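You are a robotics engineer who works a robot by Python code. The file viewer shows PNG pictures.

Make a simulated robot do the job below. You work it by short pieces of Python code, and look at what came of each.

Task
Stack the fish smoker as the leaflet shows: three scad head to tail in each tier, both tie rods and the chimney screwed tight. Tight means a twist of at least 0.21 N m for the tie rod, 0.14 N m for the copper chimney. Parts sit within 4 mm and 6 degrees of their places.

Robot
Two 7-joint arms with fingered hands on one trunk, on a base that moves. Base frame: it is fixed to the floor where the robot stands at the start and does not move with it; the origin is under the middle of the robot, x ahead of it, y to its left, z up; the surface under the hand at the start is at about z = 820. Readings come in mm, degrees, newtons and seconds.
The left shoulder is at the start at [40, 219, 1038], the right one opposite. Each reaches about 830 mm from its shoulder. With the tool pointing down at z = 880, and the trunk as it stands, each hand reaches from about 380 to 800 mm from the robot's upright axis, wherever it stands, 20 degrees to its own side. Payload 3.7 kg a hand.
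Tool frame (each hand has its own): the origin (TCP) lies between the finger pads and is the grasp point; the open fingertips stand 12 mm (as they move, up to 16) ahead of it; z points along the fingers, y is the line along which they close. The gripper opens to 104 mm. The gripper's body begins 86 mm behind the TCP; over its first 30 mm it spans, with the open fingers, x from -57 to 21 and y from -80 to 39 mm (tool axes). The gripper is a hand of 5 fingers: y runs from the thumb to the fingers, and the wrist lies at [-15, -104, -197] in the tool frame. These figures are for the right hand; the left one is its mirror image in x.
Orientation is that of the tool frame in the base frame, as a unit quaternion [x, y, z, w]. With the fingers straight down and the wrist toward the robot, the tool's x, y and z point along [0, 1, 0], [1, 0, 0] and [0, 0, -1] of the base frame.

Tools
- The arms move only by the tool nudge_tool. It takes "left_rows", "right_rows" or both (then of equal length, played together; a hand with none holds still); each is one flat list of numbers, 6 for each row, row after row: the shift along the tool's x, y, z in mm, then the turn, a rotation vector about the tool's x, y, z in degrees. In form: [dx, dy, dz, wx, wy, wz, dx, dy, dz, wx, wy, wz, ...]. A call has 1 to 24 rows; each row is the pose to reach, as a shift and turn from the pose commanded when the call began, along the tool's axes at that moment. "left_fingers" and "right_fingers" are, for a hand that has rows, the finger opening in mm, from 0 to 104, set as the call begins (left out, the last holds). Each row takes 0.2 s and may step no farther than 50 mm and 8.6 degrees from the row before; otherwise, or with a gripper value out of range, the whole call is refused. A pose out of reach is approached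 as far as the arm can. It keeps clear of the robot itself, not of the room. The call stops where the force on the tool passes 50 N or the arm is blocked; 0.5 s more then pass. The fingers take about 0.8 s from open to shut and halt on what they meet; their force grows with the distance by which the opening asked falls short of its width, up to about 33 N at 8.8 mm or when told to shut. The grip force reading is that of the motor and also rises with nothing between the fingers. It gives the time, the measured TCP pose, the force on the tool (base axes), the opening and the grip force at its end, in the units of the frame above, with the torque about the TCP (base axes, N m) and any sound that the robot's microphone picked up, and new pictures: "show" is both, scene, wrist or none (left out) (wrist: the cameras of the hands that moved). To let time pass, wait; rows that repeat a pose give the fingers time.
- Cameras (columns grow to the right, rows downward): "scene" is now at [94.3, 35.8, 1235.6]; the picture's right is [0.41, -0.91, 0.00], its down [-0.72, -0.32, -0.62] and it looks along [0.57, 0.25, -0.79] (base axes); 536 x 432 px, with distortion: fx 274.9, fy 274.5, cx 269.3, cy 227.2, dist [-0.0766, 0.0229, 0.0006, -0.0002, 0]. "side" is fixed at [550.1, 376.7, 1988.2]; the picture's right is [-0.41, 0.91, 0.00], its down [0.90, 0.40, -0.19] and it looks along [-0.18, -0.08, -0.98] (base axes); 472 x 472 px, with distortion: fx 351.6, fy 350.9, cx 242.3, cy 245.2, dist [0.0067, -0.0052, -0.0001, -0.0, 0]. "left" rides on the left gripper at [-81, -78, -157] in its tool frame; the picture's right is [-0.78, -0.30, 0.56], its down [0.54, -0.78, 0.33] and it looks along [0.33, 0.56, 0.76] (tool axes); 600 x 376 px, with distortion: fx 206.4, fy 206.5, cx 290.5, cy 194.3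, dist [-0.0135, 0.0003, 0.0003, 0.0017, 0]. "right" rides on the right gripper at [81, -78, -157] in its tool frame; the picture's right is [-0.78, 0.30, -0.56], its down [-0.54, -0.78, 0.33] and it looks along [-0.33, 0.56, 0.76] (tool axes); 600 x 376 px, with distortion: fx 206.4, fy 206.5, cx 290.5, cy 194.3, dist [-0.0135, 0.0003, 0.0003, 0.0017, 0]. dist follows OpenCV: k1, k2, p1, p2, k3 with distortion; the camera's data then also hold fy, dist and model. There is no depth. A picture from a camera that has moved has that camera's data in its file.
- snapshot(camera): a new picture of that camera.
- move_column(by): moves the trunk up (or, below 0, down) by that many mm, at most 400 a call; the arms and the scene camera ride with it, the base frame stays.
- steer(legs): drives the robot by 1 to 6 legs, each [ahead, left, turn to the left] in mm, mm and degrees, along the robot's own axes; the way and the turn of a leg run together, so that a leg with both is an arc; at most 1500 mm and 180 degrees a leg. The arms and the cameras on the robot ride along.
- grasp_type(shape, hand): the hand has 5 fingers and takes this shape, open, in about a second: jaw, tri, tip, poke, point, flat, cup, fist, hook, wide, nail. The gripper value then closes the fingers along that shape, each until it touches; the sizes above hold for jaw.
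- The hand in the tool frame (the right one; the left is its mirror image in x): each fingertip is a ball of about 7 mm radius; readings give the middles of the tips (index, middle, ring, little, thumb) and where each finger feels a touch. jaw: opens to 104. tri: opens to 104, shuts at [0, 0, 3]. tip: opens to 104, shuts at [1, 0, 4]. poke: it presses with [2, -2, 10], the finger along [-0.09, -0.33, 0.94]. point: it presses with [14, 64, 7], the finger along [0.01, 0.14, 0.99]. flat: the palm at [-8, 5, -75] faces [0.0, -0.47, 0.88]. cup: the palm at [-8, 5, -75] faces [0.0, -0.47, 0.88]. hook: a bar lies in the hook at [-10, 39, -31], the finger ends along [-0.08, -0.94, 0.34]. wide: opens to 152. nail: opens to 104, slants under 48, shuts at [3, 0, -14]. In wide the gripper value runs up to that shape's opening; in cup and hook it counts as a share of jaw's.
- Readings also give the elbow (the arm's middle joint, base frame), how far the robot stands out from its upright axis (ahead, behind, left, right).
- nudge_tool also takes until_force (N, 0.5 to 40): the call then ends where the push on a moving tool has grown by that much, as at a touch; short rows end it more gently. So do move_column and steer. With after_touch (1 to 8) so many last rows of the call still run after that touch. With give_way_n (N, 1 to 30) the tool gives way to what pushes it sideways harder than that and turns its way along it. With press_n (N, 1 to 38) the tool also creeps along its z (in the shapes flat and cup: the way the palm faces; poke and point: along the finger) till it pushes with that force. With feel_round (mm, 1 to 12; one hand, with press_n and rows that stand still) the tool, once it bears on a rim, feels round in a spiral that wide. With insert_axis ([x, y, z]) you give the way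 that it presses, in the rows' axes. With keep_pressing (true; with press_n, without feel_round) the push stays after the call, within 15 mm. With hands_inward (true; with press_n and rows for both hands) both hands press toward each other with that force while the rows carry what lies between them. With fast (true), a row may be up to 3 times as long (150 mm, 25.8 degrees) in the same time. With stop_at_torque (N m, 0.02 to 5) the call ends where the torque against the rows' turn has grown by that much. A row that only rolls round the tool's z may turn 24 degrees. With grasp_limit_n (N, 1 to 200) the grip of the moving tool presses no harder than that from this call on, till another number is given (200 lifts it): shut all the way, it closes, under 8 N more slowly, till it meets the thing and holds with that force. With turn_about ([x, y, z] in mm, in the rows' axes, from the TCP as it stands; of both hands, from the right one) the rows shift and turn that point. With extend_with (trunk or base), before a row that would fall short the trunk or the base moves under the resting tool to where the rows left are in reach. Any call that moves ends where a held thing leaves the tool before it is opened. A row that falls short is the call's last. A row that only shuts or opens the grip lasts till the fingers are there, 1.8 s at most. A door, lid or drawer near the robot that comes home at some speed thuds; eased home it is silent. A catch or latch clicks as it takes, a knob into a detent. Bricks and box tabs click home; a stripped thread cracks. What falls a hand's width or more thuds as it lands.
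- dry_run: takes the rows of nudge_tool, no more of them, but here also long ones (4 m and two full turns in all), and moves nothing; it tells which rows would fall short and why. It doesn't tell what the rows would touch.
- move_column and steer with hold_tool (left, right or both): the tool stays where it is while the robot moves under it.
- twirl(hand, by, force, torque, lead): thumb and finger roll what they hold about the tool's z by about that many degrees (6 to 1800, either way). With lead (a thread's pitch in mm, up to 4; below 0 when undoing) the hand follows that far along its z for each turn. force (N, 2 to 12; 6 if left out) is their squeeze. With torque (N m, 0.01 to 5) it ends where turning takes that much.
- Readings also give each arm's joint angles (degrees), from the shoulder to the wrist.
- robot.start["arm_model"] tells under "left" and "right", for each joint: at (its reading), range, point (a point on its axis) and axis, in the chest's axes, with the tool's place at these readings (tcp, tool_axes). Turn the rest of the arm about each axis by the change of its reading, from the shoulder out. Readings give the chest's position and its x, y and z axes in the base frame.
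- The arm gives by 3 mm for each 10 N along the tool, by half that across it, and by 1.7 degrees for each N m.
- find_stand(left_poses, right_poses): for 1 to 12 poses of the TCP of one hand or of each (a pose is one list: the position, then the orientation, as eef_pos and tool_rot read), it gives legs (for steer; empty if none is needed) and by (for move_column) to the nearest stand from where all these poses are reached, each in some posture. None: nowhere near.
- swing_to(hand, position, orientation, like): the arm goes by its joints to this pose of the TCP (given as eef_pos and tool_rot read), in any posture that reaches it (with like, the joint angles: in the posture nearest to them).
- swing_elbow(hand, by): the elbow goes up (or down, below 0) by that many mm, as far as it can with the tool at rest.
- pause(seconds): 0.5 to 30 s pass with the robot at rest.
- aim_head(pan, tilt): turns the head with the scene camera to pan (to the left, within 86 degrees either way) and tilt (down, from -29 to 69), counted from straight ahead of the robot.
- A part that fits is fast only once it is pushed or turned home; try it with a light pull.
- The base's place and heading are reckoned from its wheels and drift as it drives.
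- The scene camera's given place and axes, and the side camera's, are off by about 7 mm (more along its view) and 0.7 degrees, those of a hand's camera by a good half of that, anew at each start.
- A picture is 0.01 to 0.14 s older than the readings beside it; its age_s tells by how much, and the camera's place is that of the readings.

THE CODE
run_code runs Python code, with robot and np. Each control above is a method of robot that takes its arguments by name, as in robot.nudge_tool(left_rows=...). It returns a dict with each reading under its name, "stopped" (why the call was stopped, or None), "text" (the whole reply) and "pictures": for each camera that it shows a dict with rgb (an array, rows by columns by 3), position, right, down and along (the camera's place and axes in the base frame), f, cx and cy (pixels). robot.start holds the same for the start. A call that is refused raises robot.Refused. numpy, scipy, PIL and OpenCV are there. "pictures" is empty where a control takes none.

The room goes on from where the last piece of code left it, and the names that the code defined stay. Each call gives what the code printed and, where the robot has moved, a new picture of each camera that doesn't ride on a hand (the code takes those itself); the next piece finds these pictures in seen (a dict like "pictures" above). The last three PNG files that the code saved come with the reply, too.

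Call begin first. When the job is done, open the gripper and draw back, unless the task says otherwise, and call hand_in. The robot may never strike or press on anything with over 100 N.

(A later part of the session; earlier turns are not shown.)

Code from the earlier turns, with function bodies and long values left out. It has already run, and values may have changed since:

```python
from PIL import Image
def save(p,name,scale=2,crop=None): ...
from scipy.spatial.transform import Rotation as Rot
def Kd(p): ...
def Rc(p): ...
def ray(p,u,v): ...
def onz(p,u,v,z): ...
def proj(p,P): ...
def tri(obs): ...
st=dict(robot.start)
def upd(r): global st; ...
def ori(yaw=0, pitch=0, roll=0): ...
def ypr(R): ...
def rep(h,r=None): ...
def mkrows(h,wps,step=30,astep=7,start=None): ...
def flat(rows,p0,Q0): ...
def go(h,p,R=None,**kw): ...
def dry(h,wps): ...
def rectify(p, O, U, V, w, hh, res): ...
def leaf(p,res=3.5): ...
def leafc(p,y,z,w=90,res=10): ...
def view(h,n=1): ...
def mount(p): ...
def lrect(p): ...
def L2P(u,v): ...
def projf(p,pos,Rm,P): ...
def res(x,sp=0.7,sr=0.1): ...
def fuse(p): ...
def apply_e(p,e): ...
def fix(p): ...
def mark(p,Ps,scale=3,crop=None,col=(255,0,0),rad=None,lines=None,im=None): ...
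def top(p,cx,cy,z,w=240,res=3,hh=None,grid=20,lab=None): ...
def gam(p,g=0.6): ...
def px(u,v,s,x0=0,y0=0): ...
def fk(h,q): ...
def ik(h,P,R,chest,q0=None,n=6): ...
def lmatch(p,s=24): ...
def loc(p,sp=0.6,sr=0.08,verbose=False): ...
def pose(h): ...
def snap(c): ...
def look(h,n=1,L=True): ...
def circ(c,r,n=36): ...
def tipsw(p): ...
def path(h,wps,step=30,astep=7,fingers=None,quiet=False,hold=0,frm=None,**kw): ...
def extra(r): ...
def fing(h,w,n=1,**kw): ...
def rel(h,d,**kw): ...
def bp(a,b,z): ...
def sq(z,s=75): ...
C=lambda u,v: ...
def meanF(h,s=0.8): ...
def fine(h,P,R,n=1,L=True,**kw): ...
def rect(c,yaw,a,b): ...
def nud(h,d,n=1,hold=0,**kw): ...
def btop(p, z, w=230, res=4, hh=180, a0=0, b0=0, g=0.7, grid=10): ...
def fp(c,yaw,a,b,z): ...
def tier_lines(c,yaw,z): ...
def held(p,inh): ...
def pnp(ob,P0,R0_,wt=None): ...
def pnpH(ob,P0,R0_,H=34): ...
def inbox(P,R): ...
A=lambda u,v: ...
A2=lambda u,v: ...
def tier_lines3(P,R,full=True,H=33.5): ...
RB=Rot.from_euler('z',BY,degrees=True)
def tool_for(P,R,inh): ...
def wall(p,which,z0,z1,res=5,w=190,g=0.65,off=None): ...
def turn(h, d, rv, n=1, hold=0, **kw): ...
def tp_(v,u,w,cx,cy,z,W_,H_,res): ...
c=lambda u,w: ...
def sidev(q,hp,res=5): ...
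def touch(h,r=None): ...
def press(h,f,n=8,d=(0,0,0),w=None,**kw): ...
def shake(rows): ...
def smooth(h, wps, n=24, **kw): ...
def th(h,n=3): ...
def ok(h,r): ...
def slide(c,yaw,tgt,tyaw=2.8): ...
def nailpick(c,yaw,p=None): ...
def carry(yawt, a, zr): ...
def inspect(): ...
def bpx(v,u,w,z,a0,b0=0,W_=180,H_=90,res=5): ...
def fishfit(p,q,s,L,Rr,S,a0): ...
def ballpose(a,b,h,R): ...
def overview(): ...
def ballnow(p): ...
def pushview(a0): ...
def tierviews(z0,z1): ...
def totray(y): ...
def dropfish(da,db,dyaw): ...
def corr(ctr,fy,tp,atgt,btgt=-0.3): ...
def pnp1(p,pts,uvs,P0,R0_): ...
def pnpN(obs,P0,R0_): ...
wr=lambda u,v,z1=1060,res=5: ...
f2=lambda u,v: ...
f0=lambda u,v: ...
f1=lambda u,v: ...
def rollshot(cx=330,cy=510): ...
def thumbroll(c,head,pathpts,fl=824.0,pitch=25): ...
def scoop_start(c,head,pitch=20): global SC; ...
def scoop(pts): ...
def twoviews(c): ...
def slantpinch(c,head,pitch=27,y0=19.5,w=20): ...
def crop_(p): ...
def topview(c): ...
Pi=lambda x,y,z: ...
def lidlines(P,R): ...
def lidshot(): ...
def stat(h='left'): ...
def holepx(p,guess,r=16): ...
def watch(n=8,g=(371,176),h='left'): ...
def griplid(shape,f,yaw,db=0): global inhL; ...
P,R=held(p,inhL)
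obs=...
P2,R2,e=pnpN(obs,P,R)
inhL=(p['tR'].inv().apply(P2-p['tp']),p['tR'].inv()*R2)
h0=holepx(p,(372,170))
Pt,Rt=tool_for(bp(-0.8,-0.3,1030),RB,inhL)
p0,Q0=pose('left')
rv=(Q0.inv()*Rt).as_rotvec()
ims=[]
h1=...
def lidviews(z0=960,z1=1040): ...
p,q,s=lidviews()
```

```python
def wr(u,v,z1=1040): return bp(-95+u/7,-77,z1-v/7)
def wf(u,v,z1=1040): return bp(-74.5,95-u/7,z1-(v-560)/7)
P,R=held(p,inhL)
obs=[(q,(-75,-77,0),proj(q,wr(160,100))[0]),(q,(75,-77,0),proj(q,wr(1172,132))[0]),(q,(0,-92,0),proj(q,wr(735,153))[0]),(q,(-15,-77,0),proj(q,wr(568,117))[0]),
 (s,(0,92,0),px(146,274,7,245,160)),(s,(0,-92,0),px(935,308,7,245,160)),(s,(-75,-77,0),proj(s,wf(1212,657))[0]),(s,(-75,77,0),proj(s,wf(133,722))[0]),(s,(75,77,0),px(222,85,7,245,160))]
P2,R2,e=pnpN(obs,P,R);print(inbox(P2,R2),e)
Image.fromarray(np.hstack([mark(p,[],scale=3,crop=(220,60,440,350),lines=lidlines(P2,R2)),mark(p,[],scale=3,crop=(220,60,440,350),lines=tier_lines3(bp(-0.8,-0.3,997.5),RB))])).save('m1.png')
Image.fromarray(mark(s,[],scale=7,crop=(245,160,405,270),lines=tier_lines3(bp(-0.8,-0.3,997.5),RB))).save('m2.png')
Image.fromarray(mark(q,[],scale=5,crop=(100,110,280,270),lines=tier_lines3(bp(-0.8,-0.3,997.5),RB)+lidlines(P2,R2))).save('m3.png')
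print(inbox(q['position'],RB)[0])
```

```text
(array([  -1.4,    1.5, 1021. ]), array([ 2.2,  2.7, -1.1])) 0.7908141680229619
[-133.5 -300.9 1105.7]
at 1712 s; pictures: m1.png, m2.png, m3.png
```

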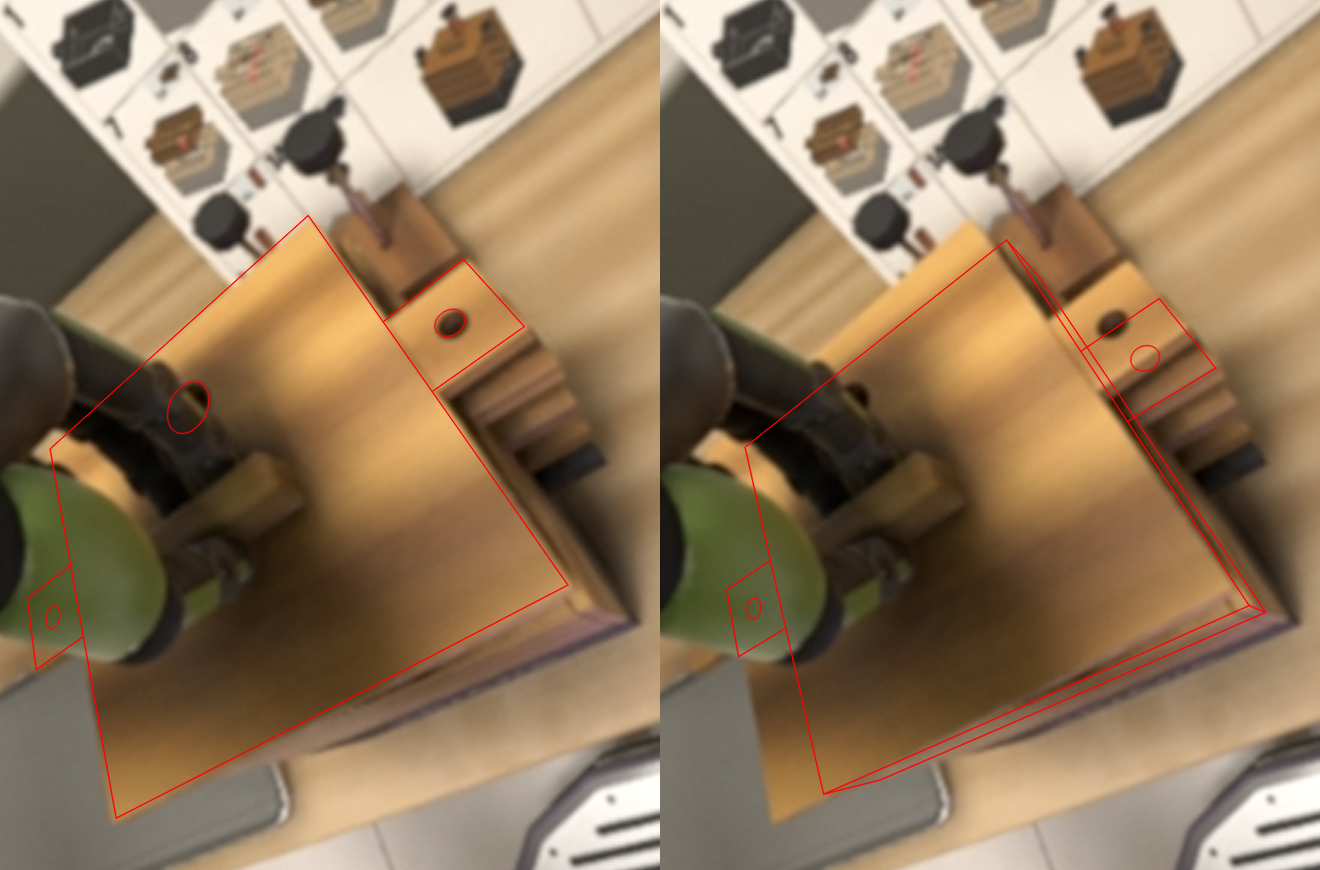

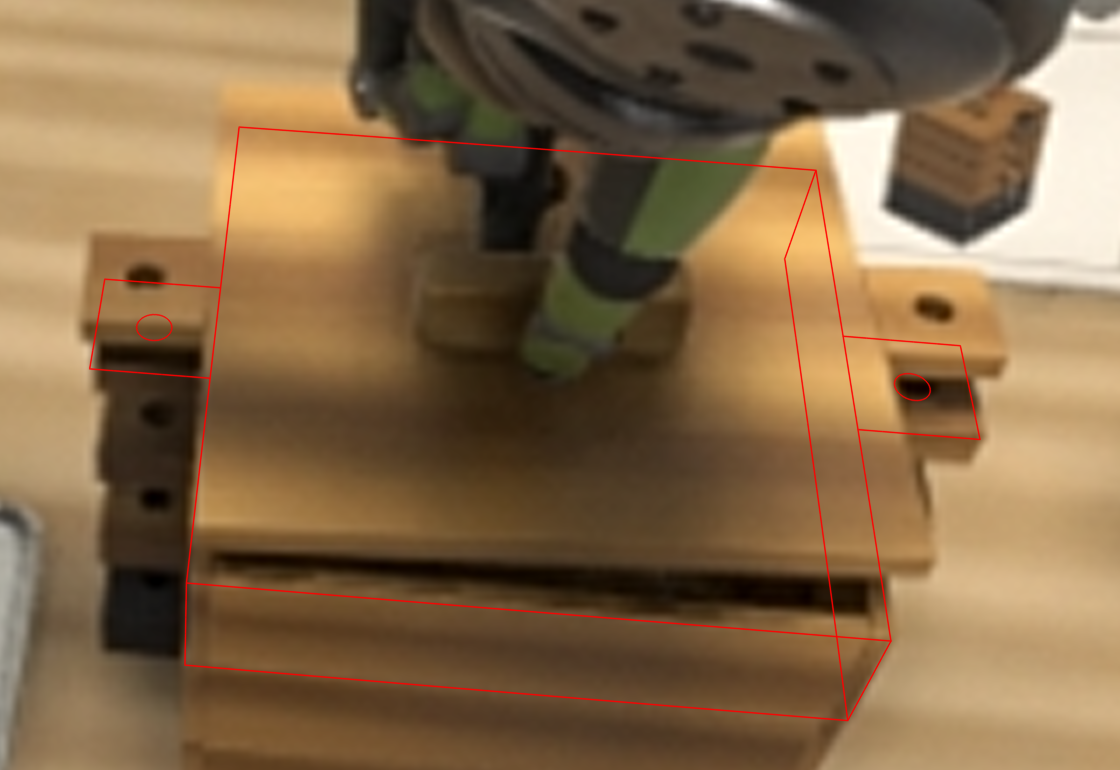

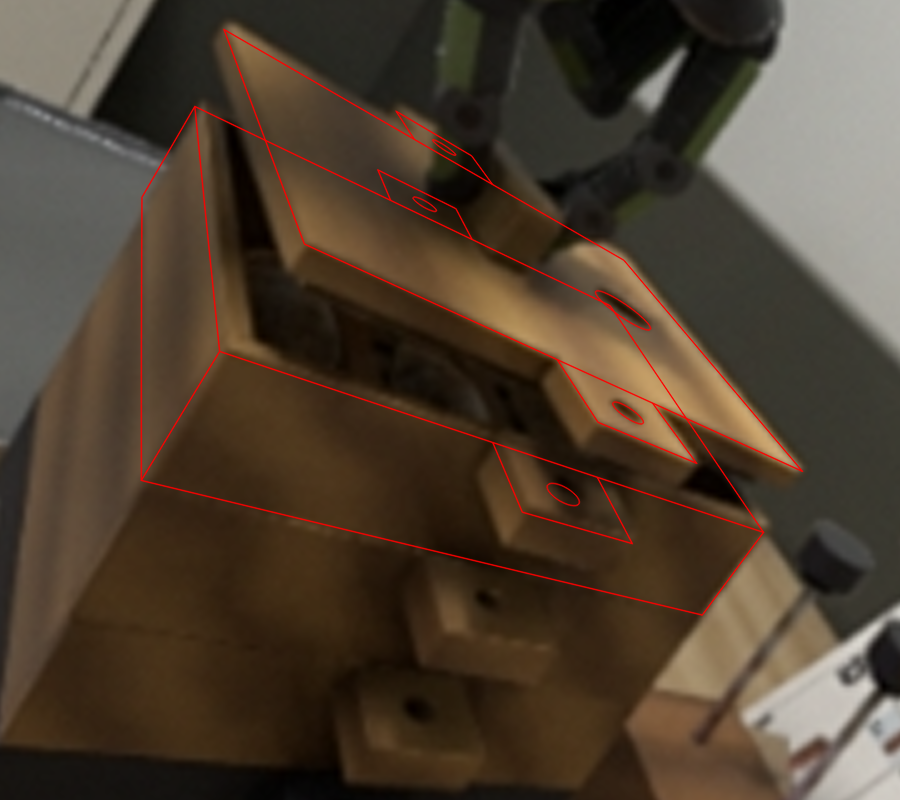

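```python
inhL=(p['tR'].inv().apply(P2-p['tp']),p['tR'].inv()*R2)
Pt,Rt=tool_for(bp(-0.6,-0.3,1014),RB,inhL)
go('left',Pt,Rt,frm=p,step=1.5,astep=0.5,hold=1)
p,q,s=lidviews()
P,R=held(p,inhL)
Image.fromarray(np.hstack([mark(q,[],scale=5,crop=(100,110,280,270),lines=lidlines(P,R)),mark(p,[],scale=3,crop=(220,60,440,350),lines=lidlines(P,R))[:800]])).save('m1.png')
```

```text
left t 1714.2 pos [ 375.   182.9 1029.7] ypr [0.2 3.1 4.5] F [-0.2, 0.4, -0.6] T [0.0, 0.03, -0.02] w 8.5 gf 23.6 stop None
   > left_touch: [[-7.4, 6.6, 3.0], [10.4, 6.0, 2.3], -, -, [0.9, -7.8, 3.5]]
(array([   0.3,   -0. , 1014.2]), array([-0.5, -0.1, -0. ])) [ -14.7   -1.  1029.2] [-0.2, 0.6, -1.6]
at 1715 s; pictures: scene, side, m2.png, m3.png, m1.png
```

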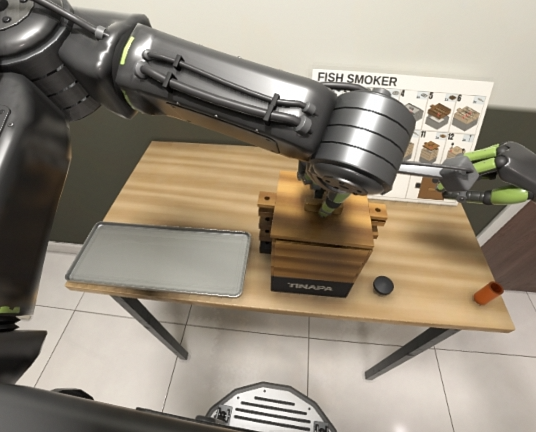

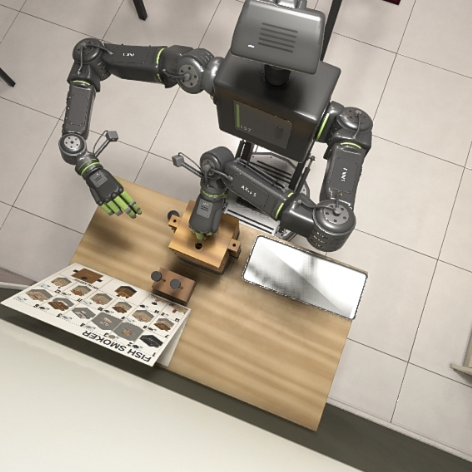

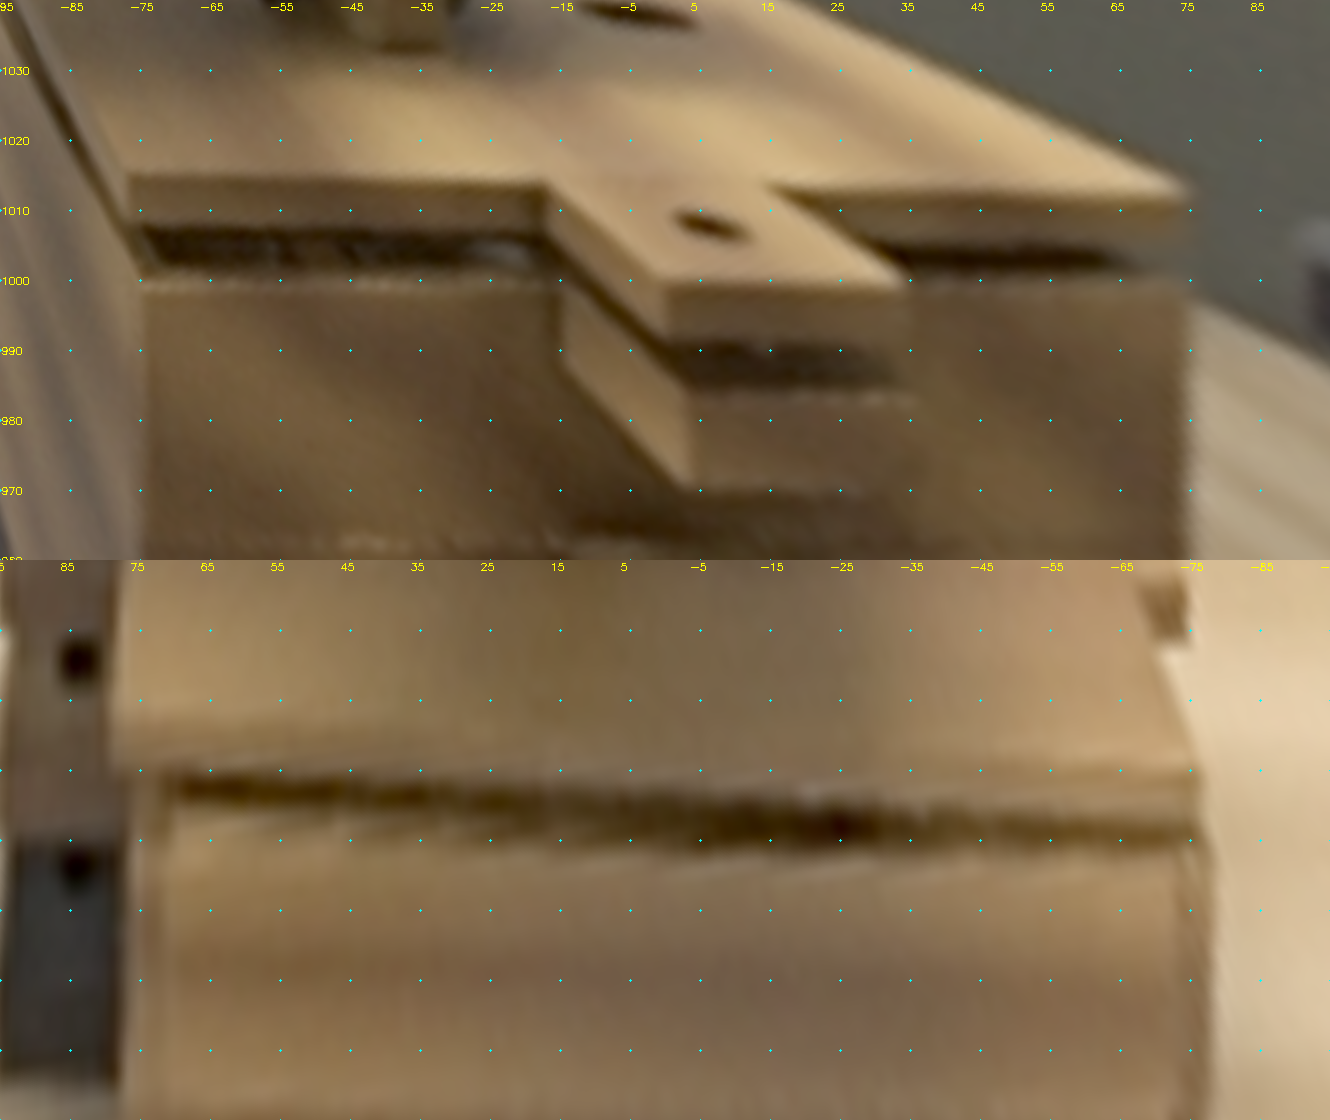

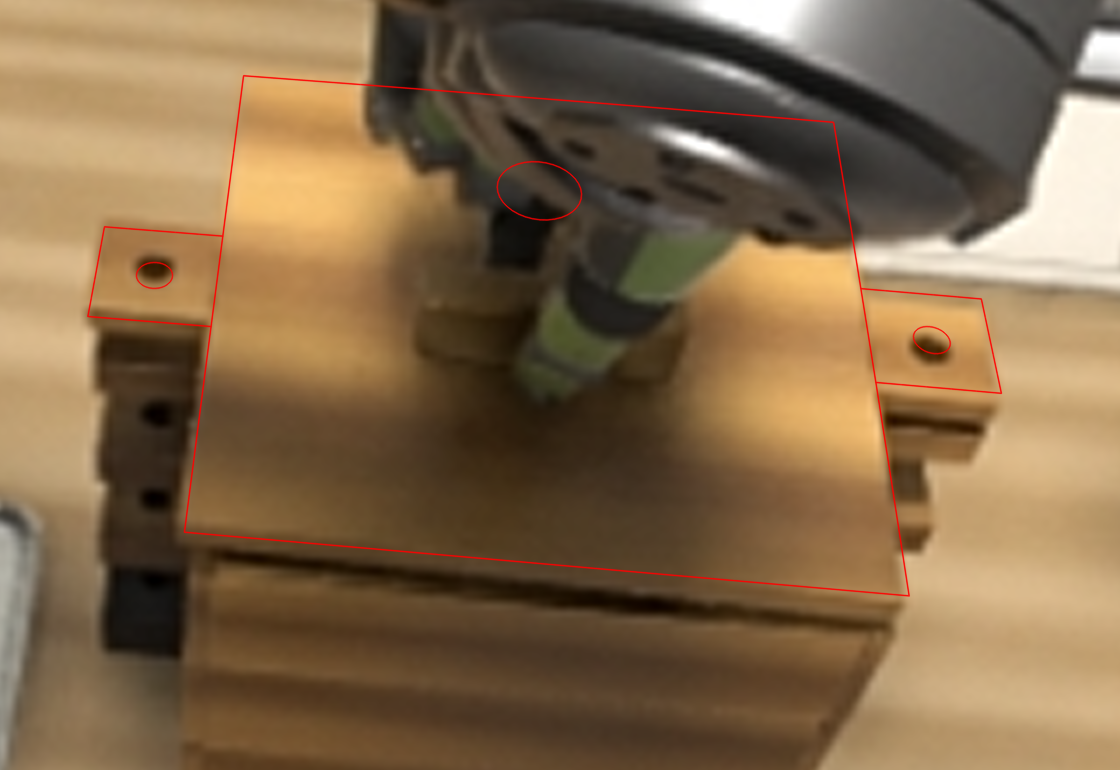

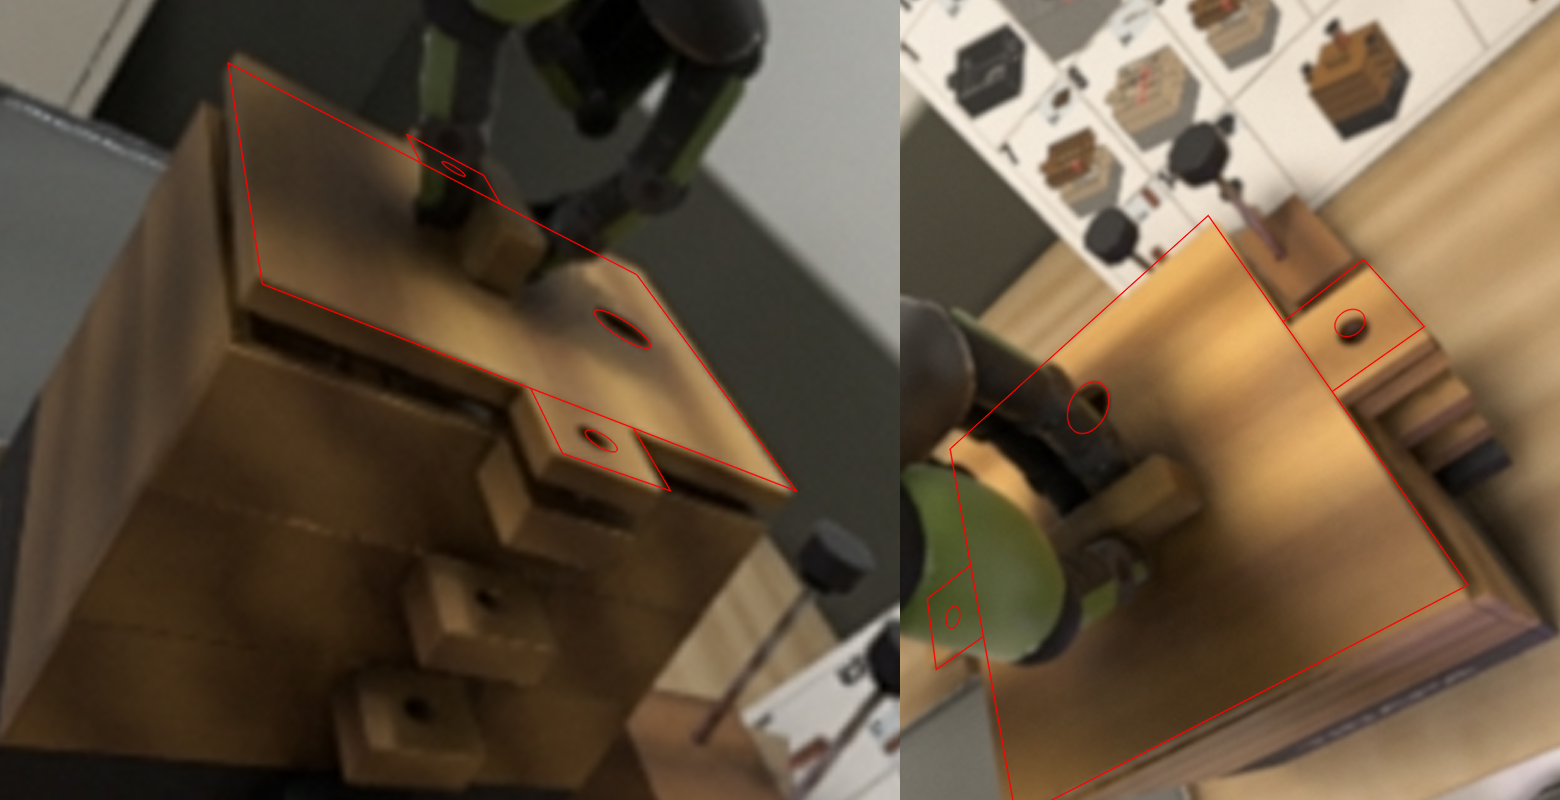

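```python
turn('left',[0,-0.5,-2],[-0.5,0,1.1],n=3,hold=1)
r=nud('left',[0,0,-12],n=12,until_force=3);rep('left')
p,q,s=lidviews()
P,R=bp(-0.8,-0.3,1005.5),RB
Image.fromarray(np.hstack([mark(q,[],scale=5,crop=(100,110,280,270),lines=lidlines(P,R)),mark(p,[],scale=3,crop=(220,60,440,350),lines=lidlines(P,R))[:800]])).save('m1.png')
```

```text
> stopped in row 5 (left hand): the force on the tool changed by as much as was asked; the commanded pose now lies on the row's line, as far along as the tool got
left t 1717.9 pos [ 374.9  182.4 1024.2] ypr [1.3 2.7 3.9] F [0.1, 0.1, -2.3] T [-0.04, 0.02, 0.04] w 8.5 gf 24.9 stop stopped in row 5 (left hand): the force on the tool changed by as much as was asked; the commanded pose now lies on the row's line, as far along as the tool got
(array([  -0.8,   -0.5, 1010.2]), array([ 0.6,  0.2, -0.4])) [ -15.7   -1.7 1025.3] [-0.5, -1.7, -1.2]
at 1719 s; pictures: scene, side, m2.png, m3.png, m1.png
```

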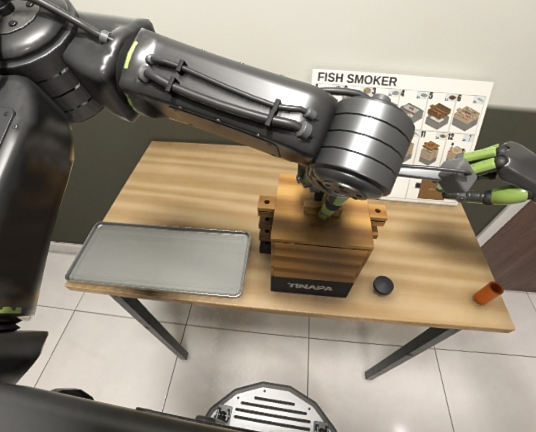

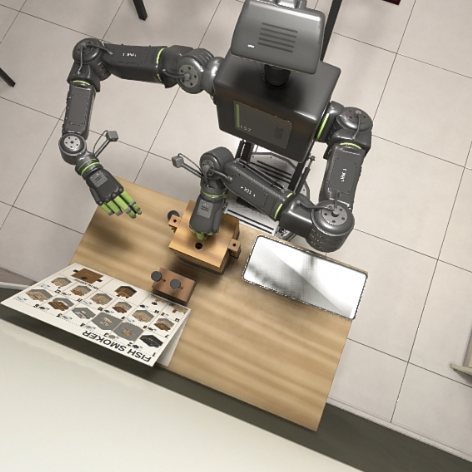

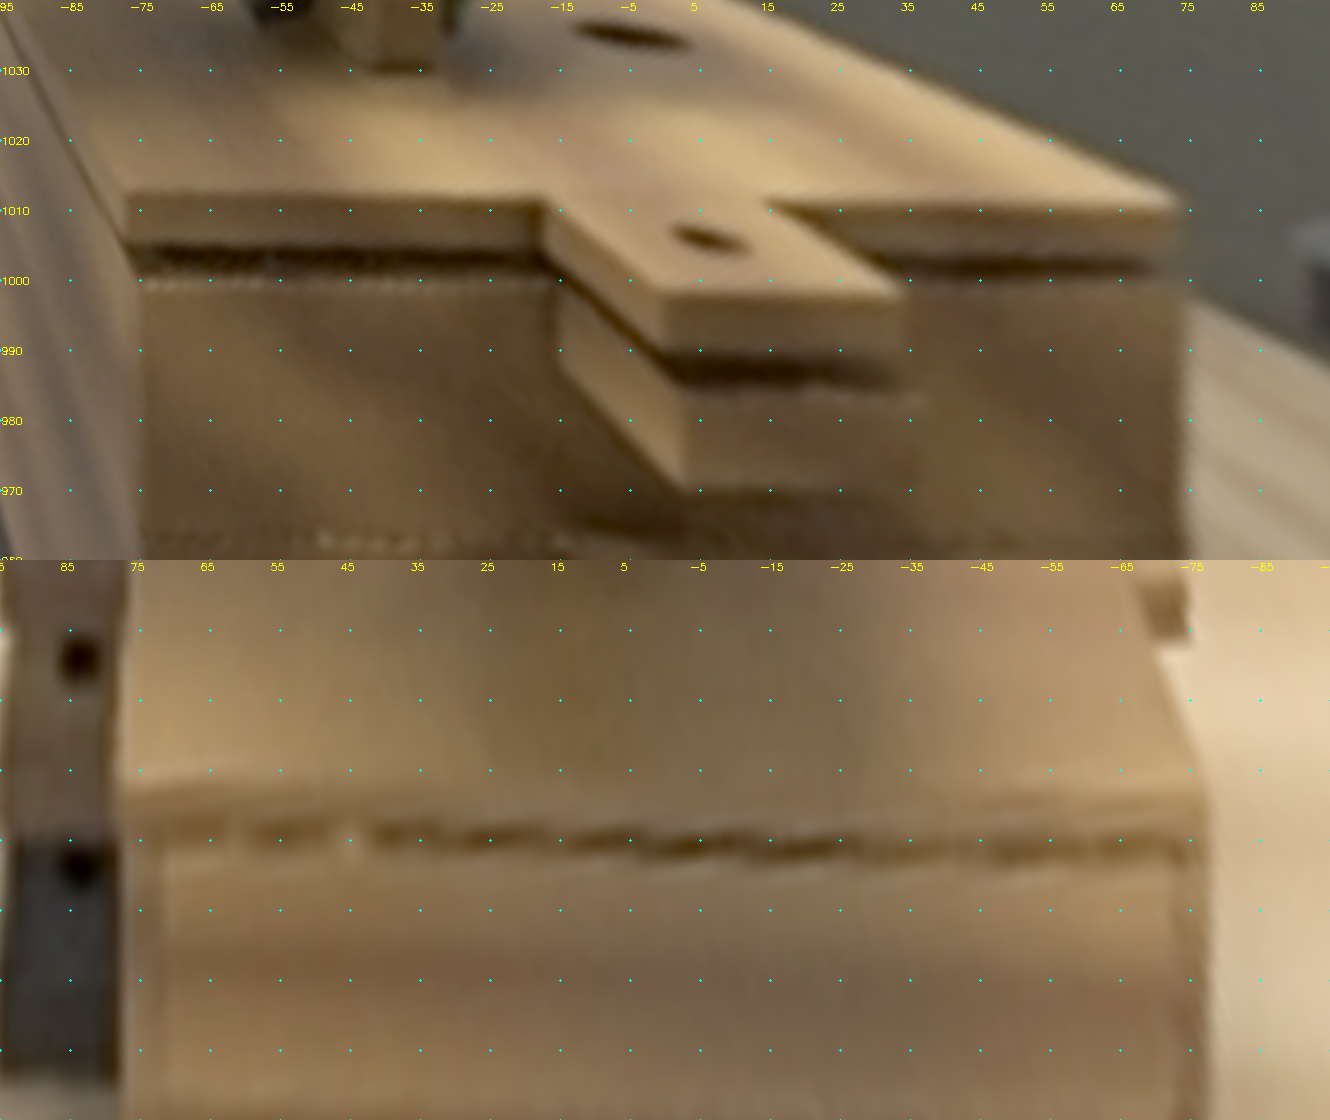

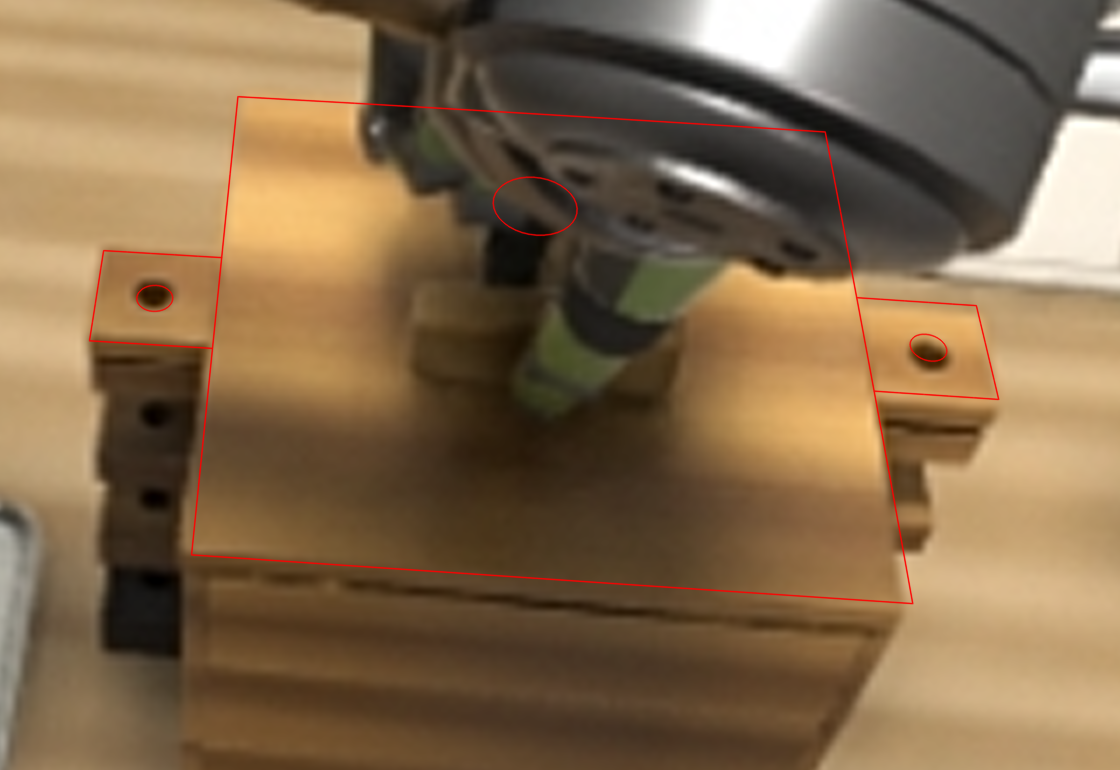

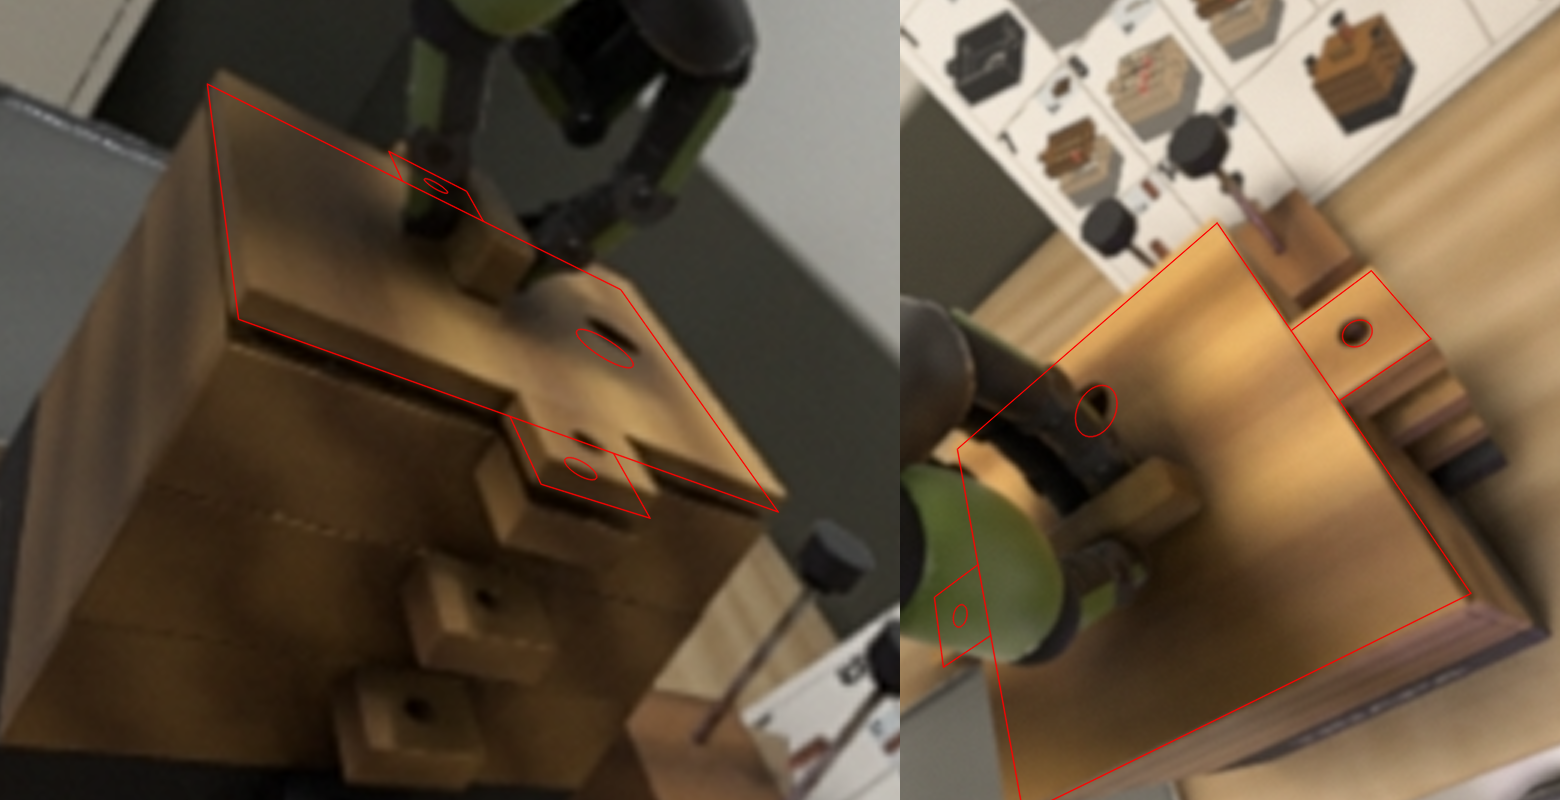

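```python
nud('left',[1.8,0,0.3],n=3,hold=1)
r=nud('left',[0,0,-9],n=12,until_force=4.5);rep('left')
p,q,s=lidviews()
```

```text
> stopped in row 9 (left hand): the force on the tool changed by as much as was asked; the commanded pose now lies on the row's line, as far along as the tool got
left t 1722.0 pos [ 376.7  180.4 1021.7] ypr [1.3 2.9 4.1] F [-0.7, 0.1, 0.1] T [-0.01, 0.0, 0.04] w 8.2 gf 23.9 stop stopped in row 9 (left hand): the force on the tool changed by as much as was asked; the commanded pose now lies on the row's line, as far along as the tool got
(array([   1.4,   -1.2, 1006.8]), array([ 0.7,  0.1, -0.4])) [ -13.6   -2.4 1021.9] [-0.1, 0.9, 0.7]
at 1723 s; pictures: scene, side, m2.png, m1.png, m3.png
```

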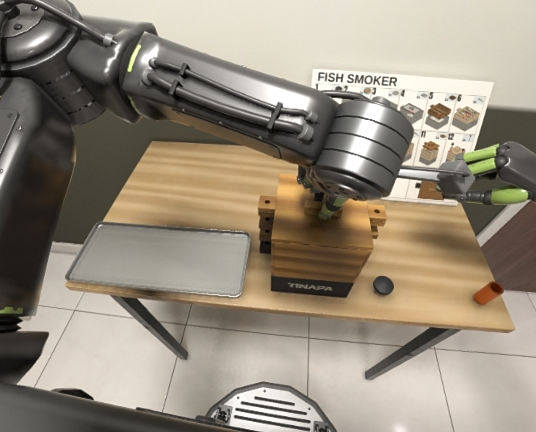

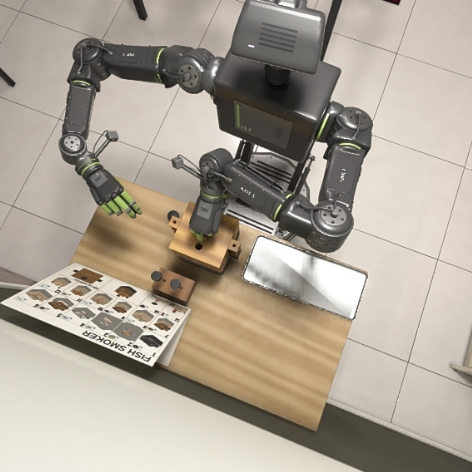

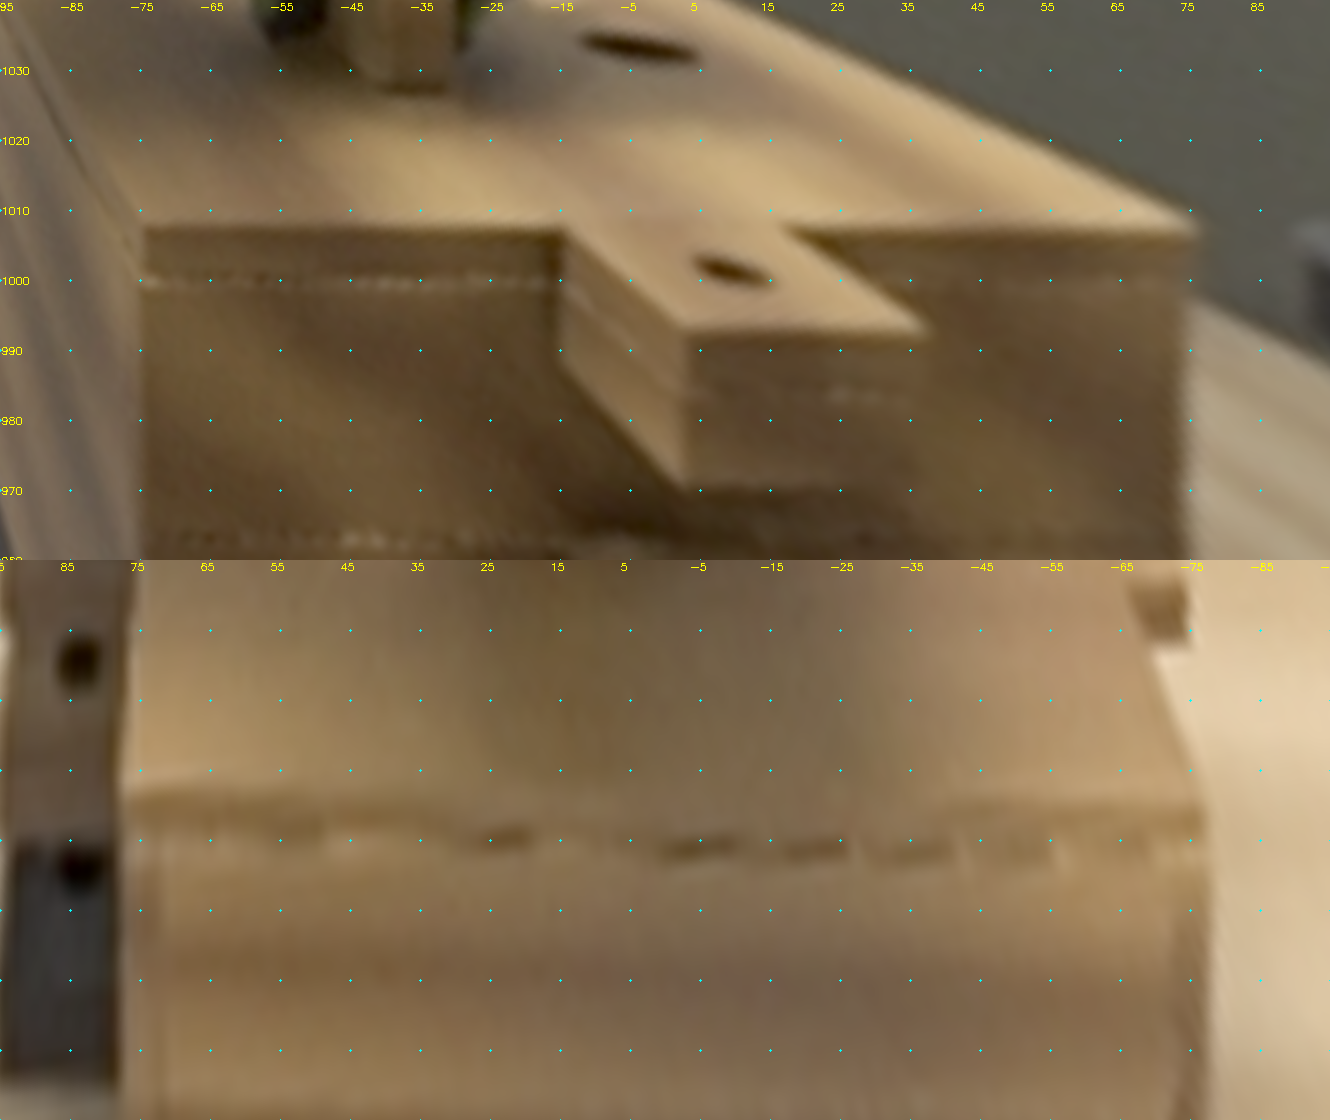

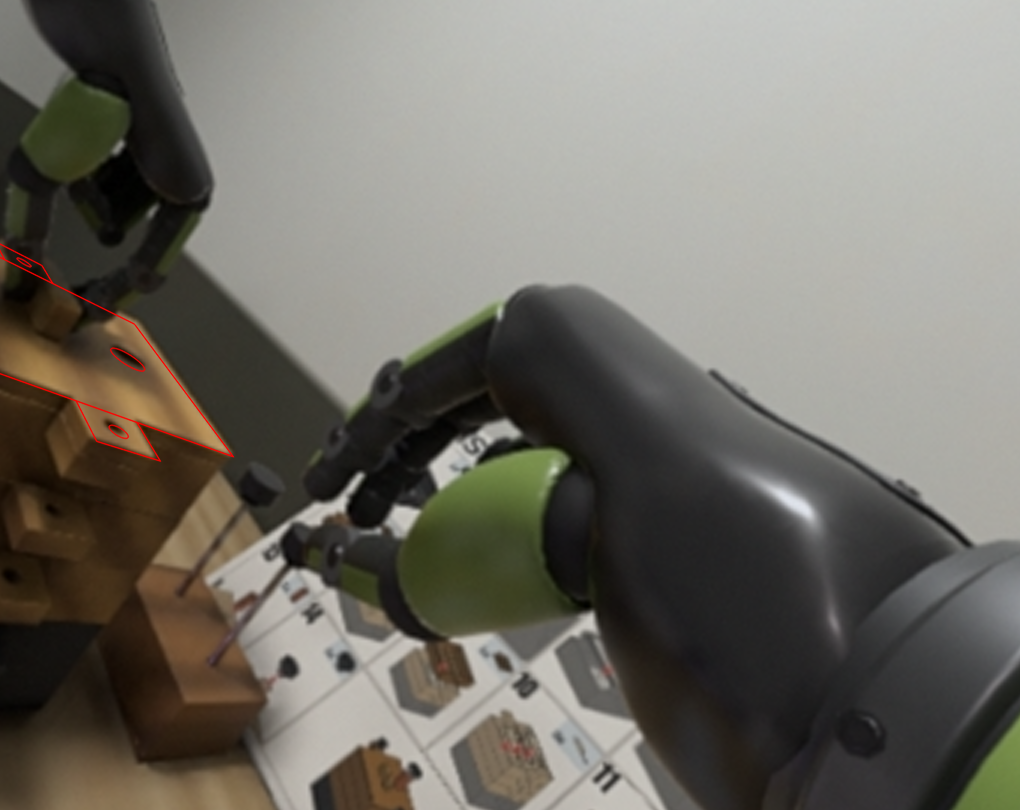

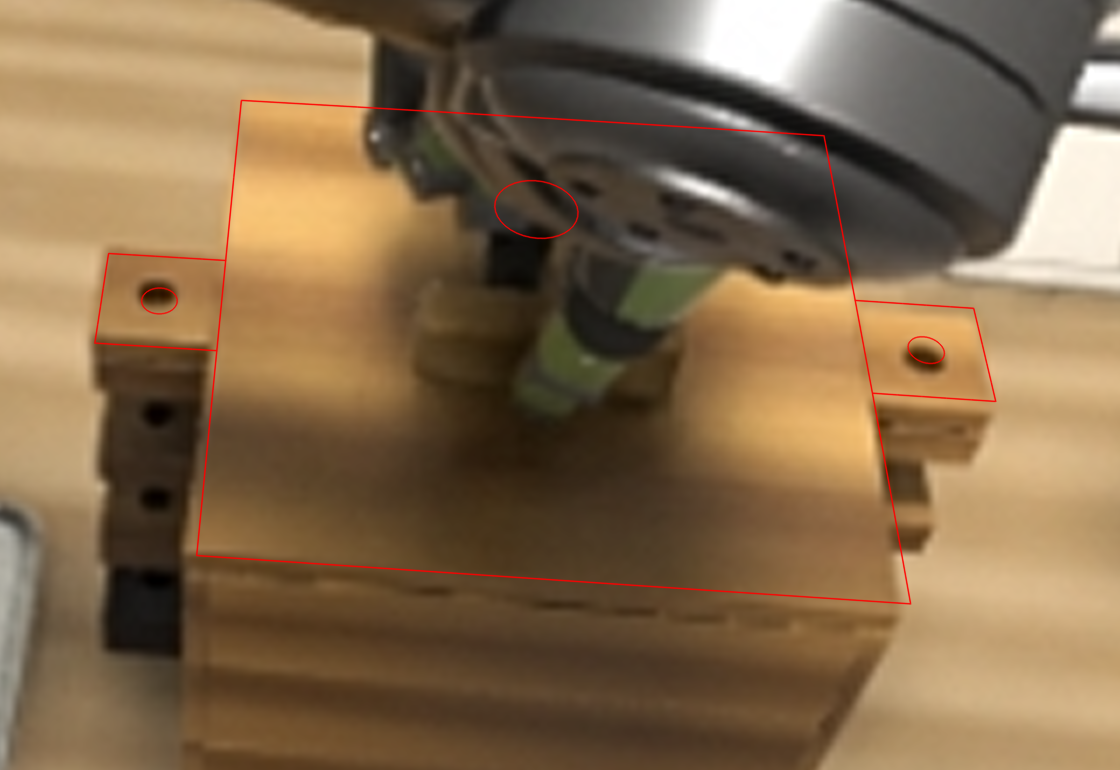

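```python
press('left',4,n=6)
fing('left',30,2)
nud('left',[0,0,50],n=4)
go('left',(420,330,1090),ori(0,0))
p,q,s=lidviews()
Image.fromarray(np.vstack([wall(p,'left',880,1020,res=5,w=190),wall(p,'front',880,1020,res=5,w=220)[:,75:-75]])).save('m1.png')
save(p,'m3.png',2)
```

```text
press [ 376.6  180.6 1021.6] [1.3, -2.0, 1.9] 8.3 23.4 [[-6.8, 5.8, 3.3], [11.0, 6.4, 3.1], None, None, [0.9, -7.6, 4.2]] None
left t 1726.8 pos [ 377.   181.3 1022.1] ypr [1.2 2.9 3.9] F [-0.4, 0.2, 3.7] T [-0.01, 0.1, 0.02] w 34.0 gf 0.0 stop None
   > left_mean force: [-0.01, 0.39, 1.28]
   > left_touch: [-, -, -, -, [-3.7, -29.9, 11.9]]
   > right_mean force: [-0.13, -0.14, -0.01]
left t 1729.8 pos [ 419.7  329.5 1088.8] ypr [-0.2  0.1 -0.4] F [0.1, 0.3, -0.2] T [0.0, 0.0, 0.01] w 29.5 gf 0.1 stop None
(array([  50.8,  144.2, 1073.2]), array([-0.6,  3.1, -4.6])) [  36.7  144.5 1089.1] [0.1, 0.5, 0.1]
at 1731 s; pictures: scene, side, m2.png, m1.png, m3.png
```

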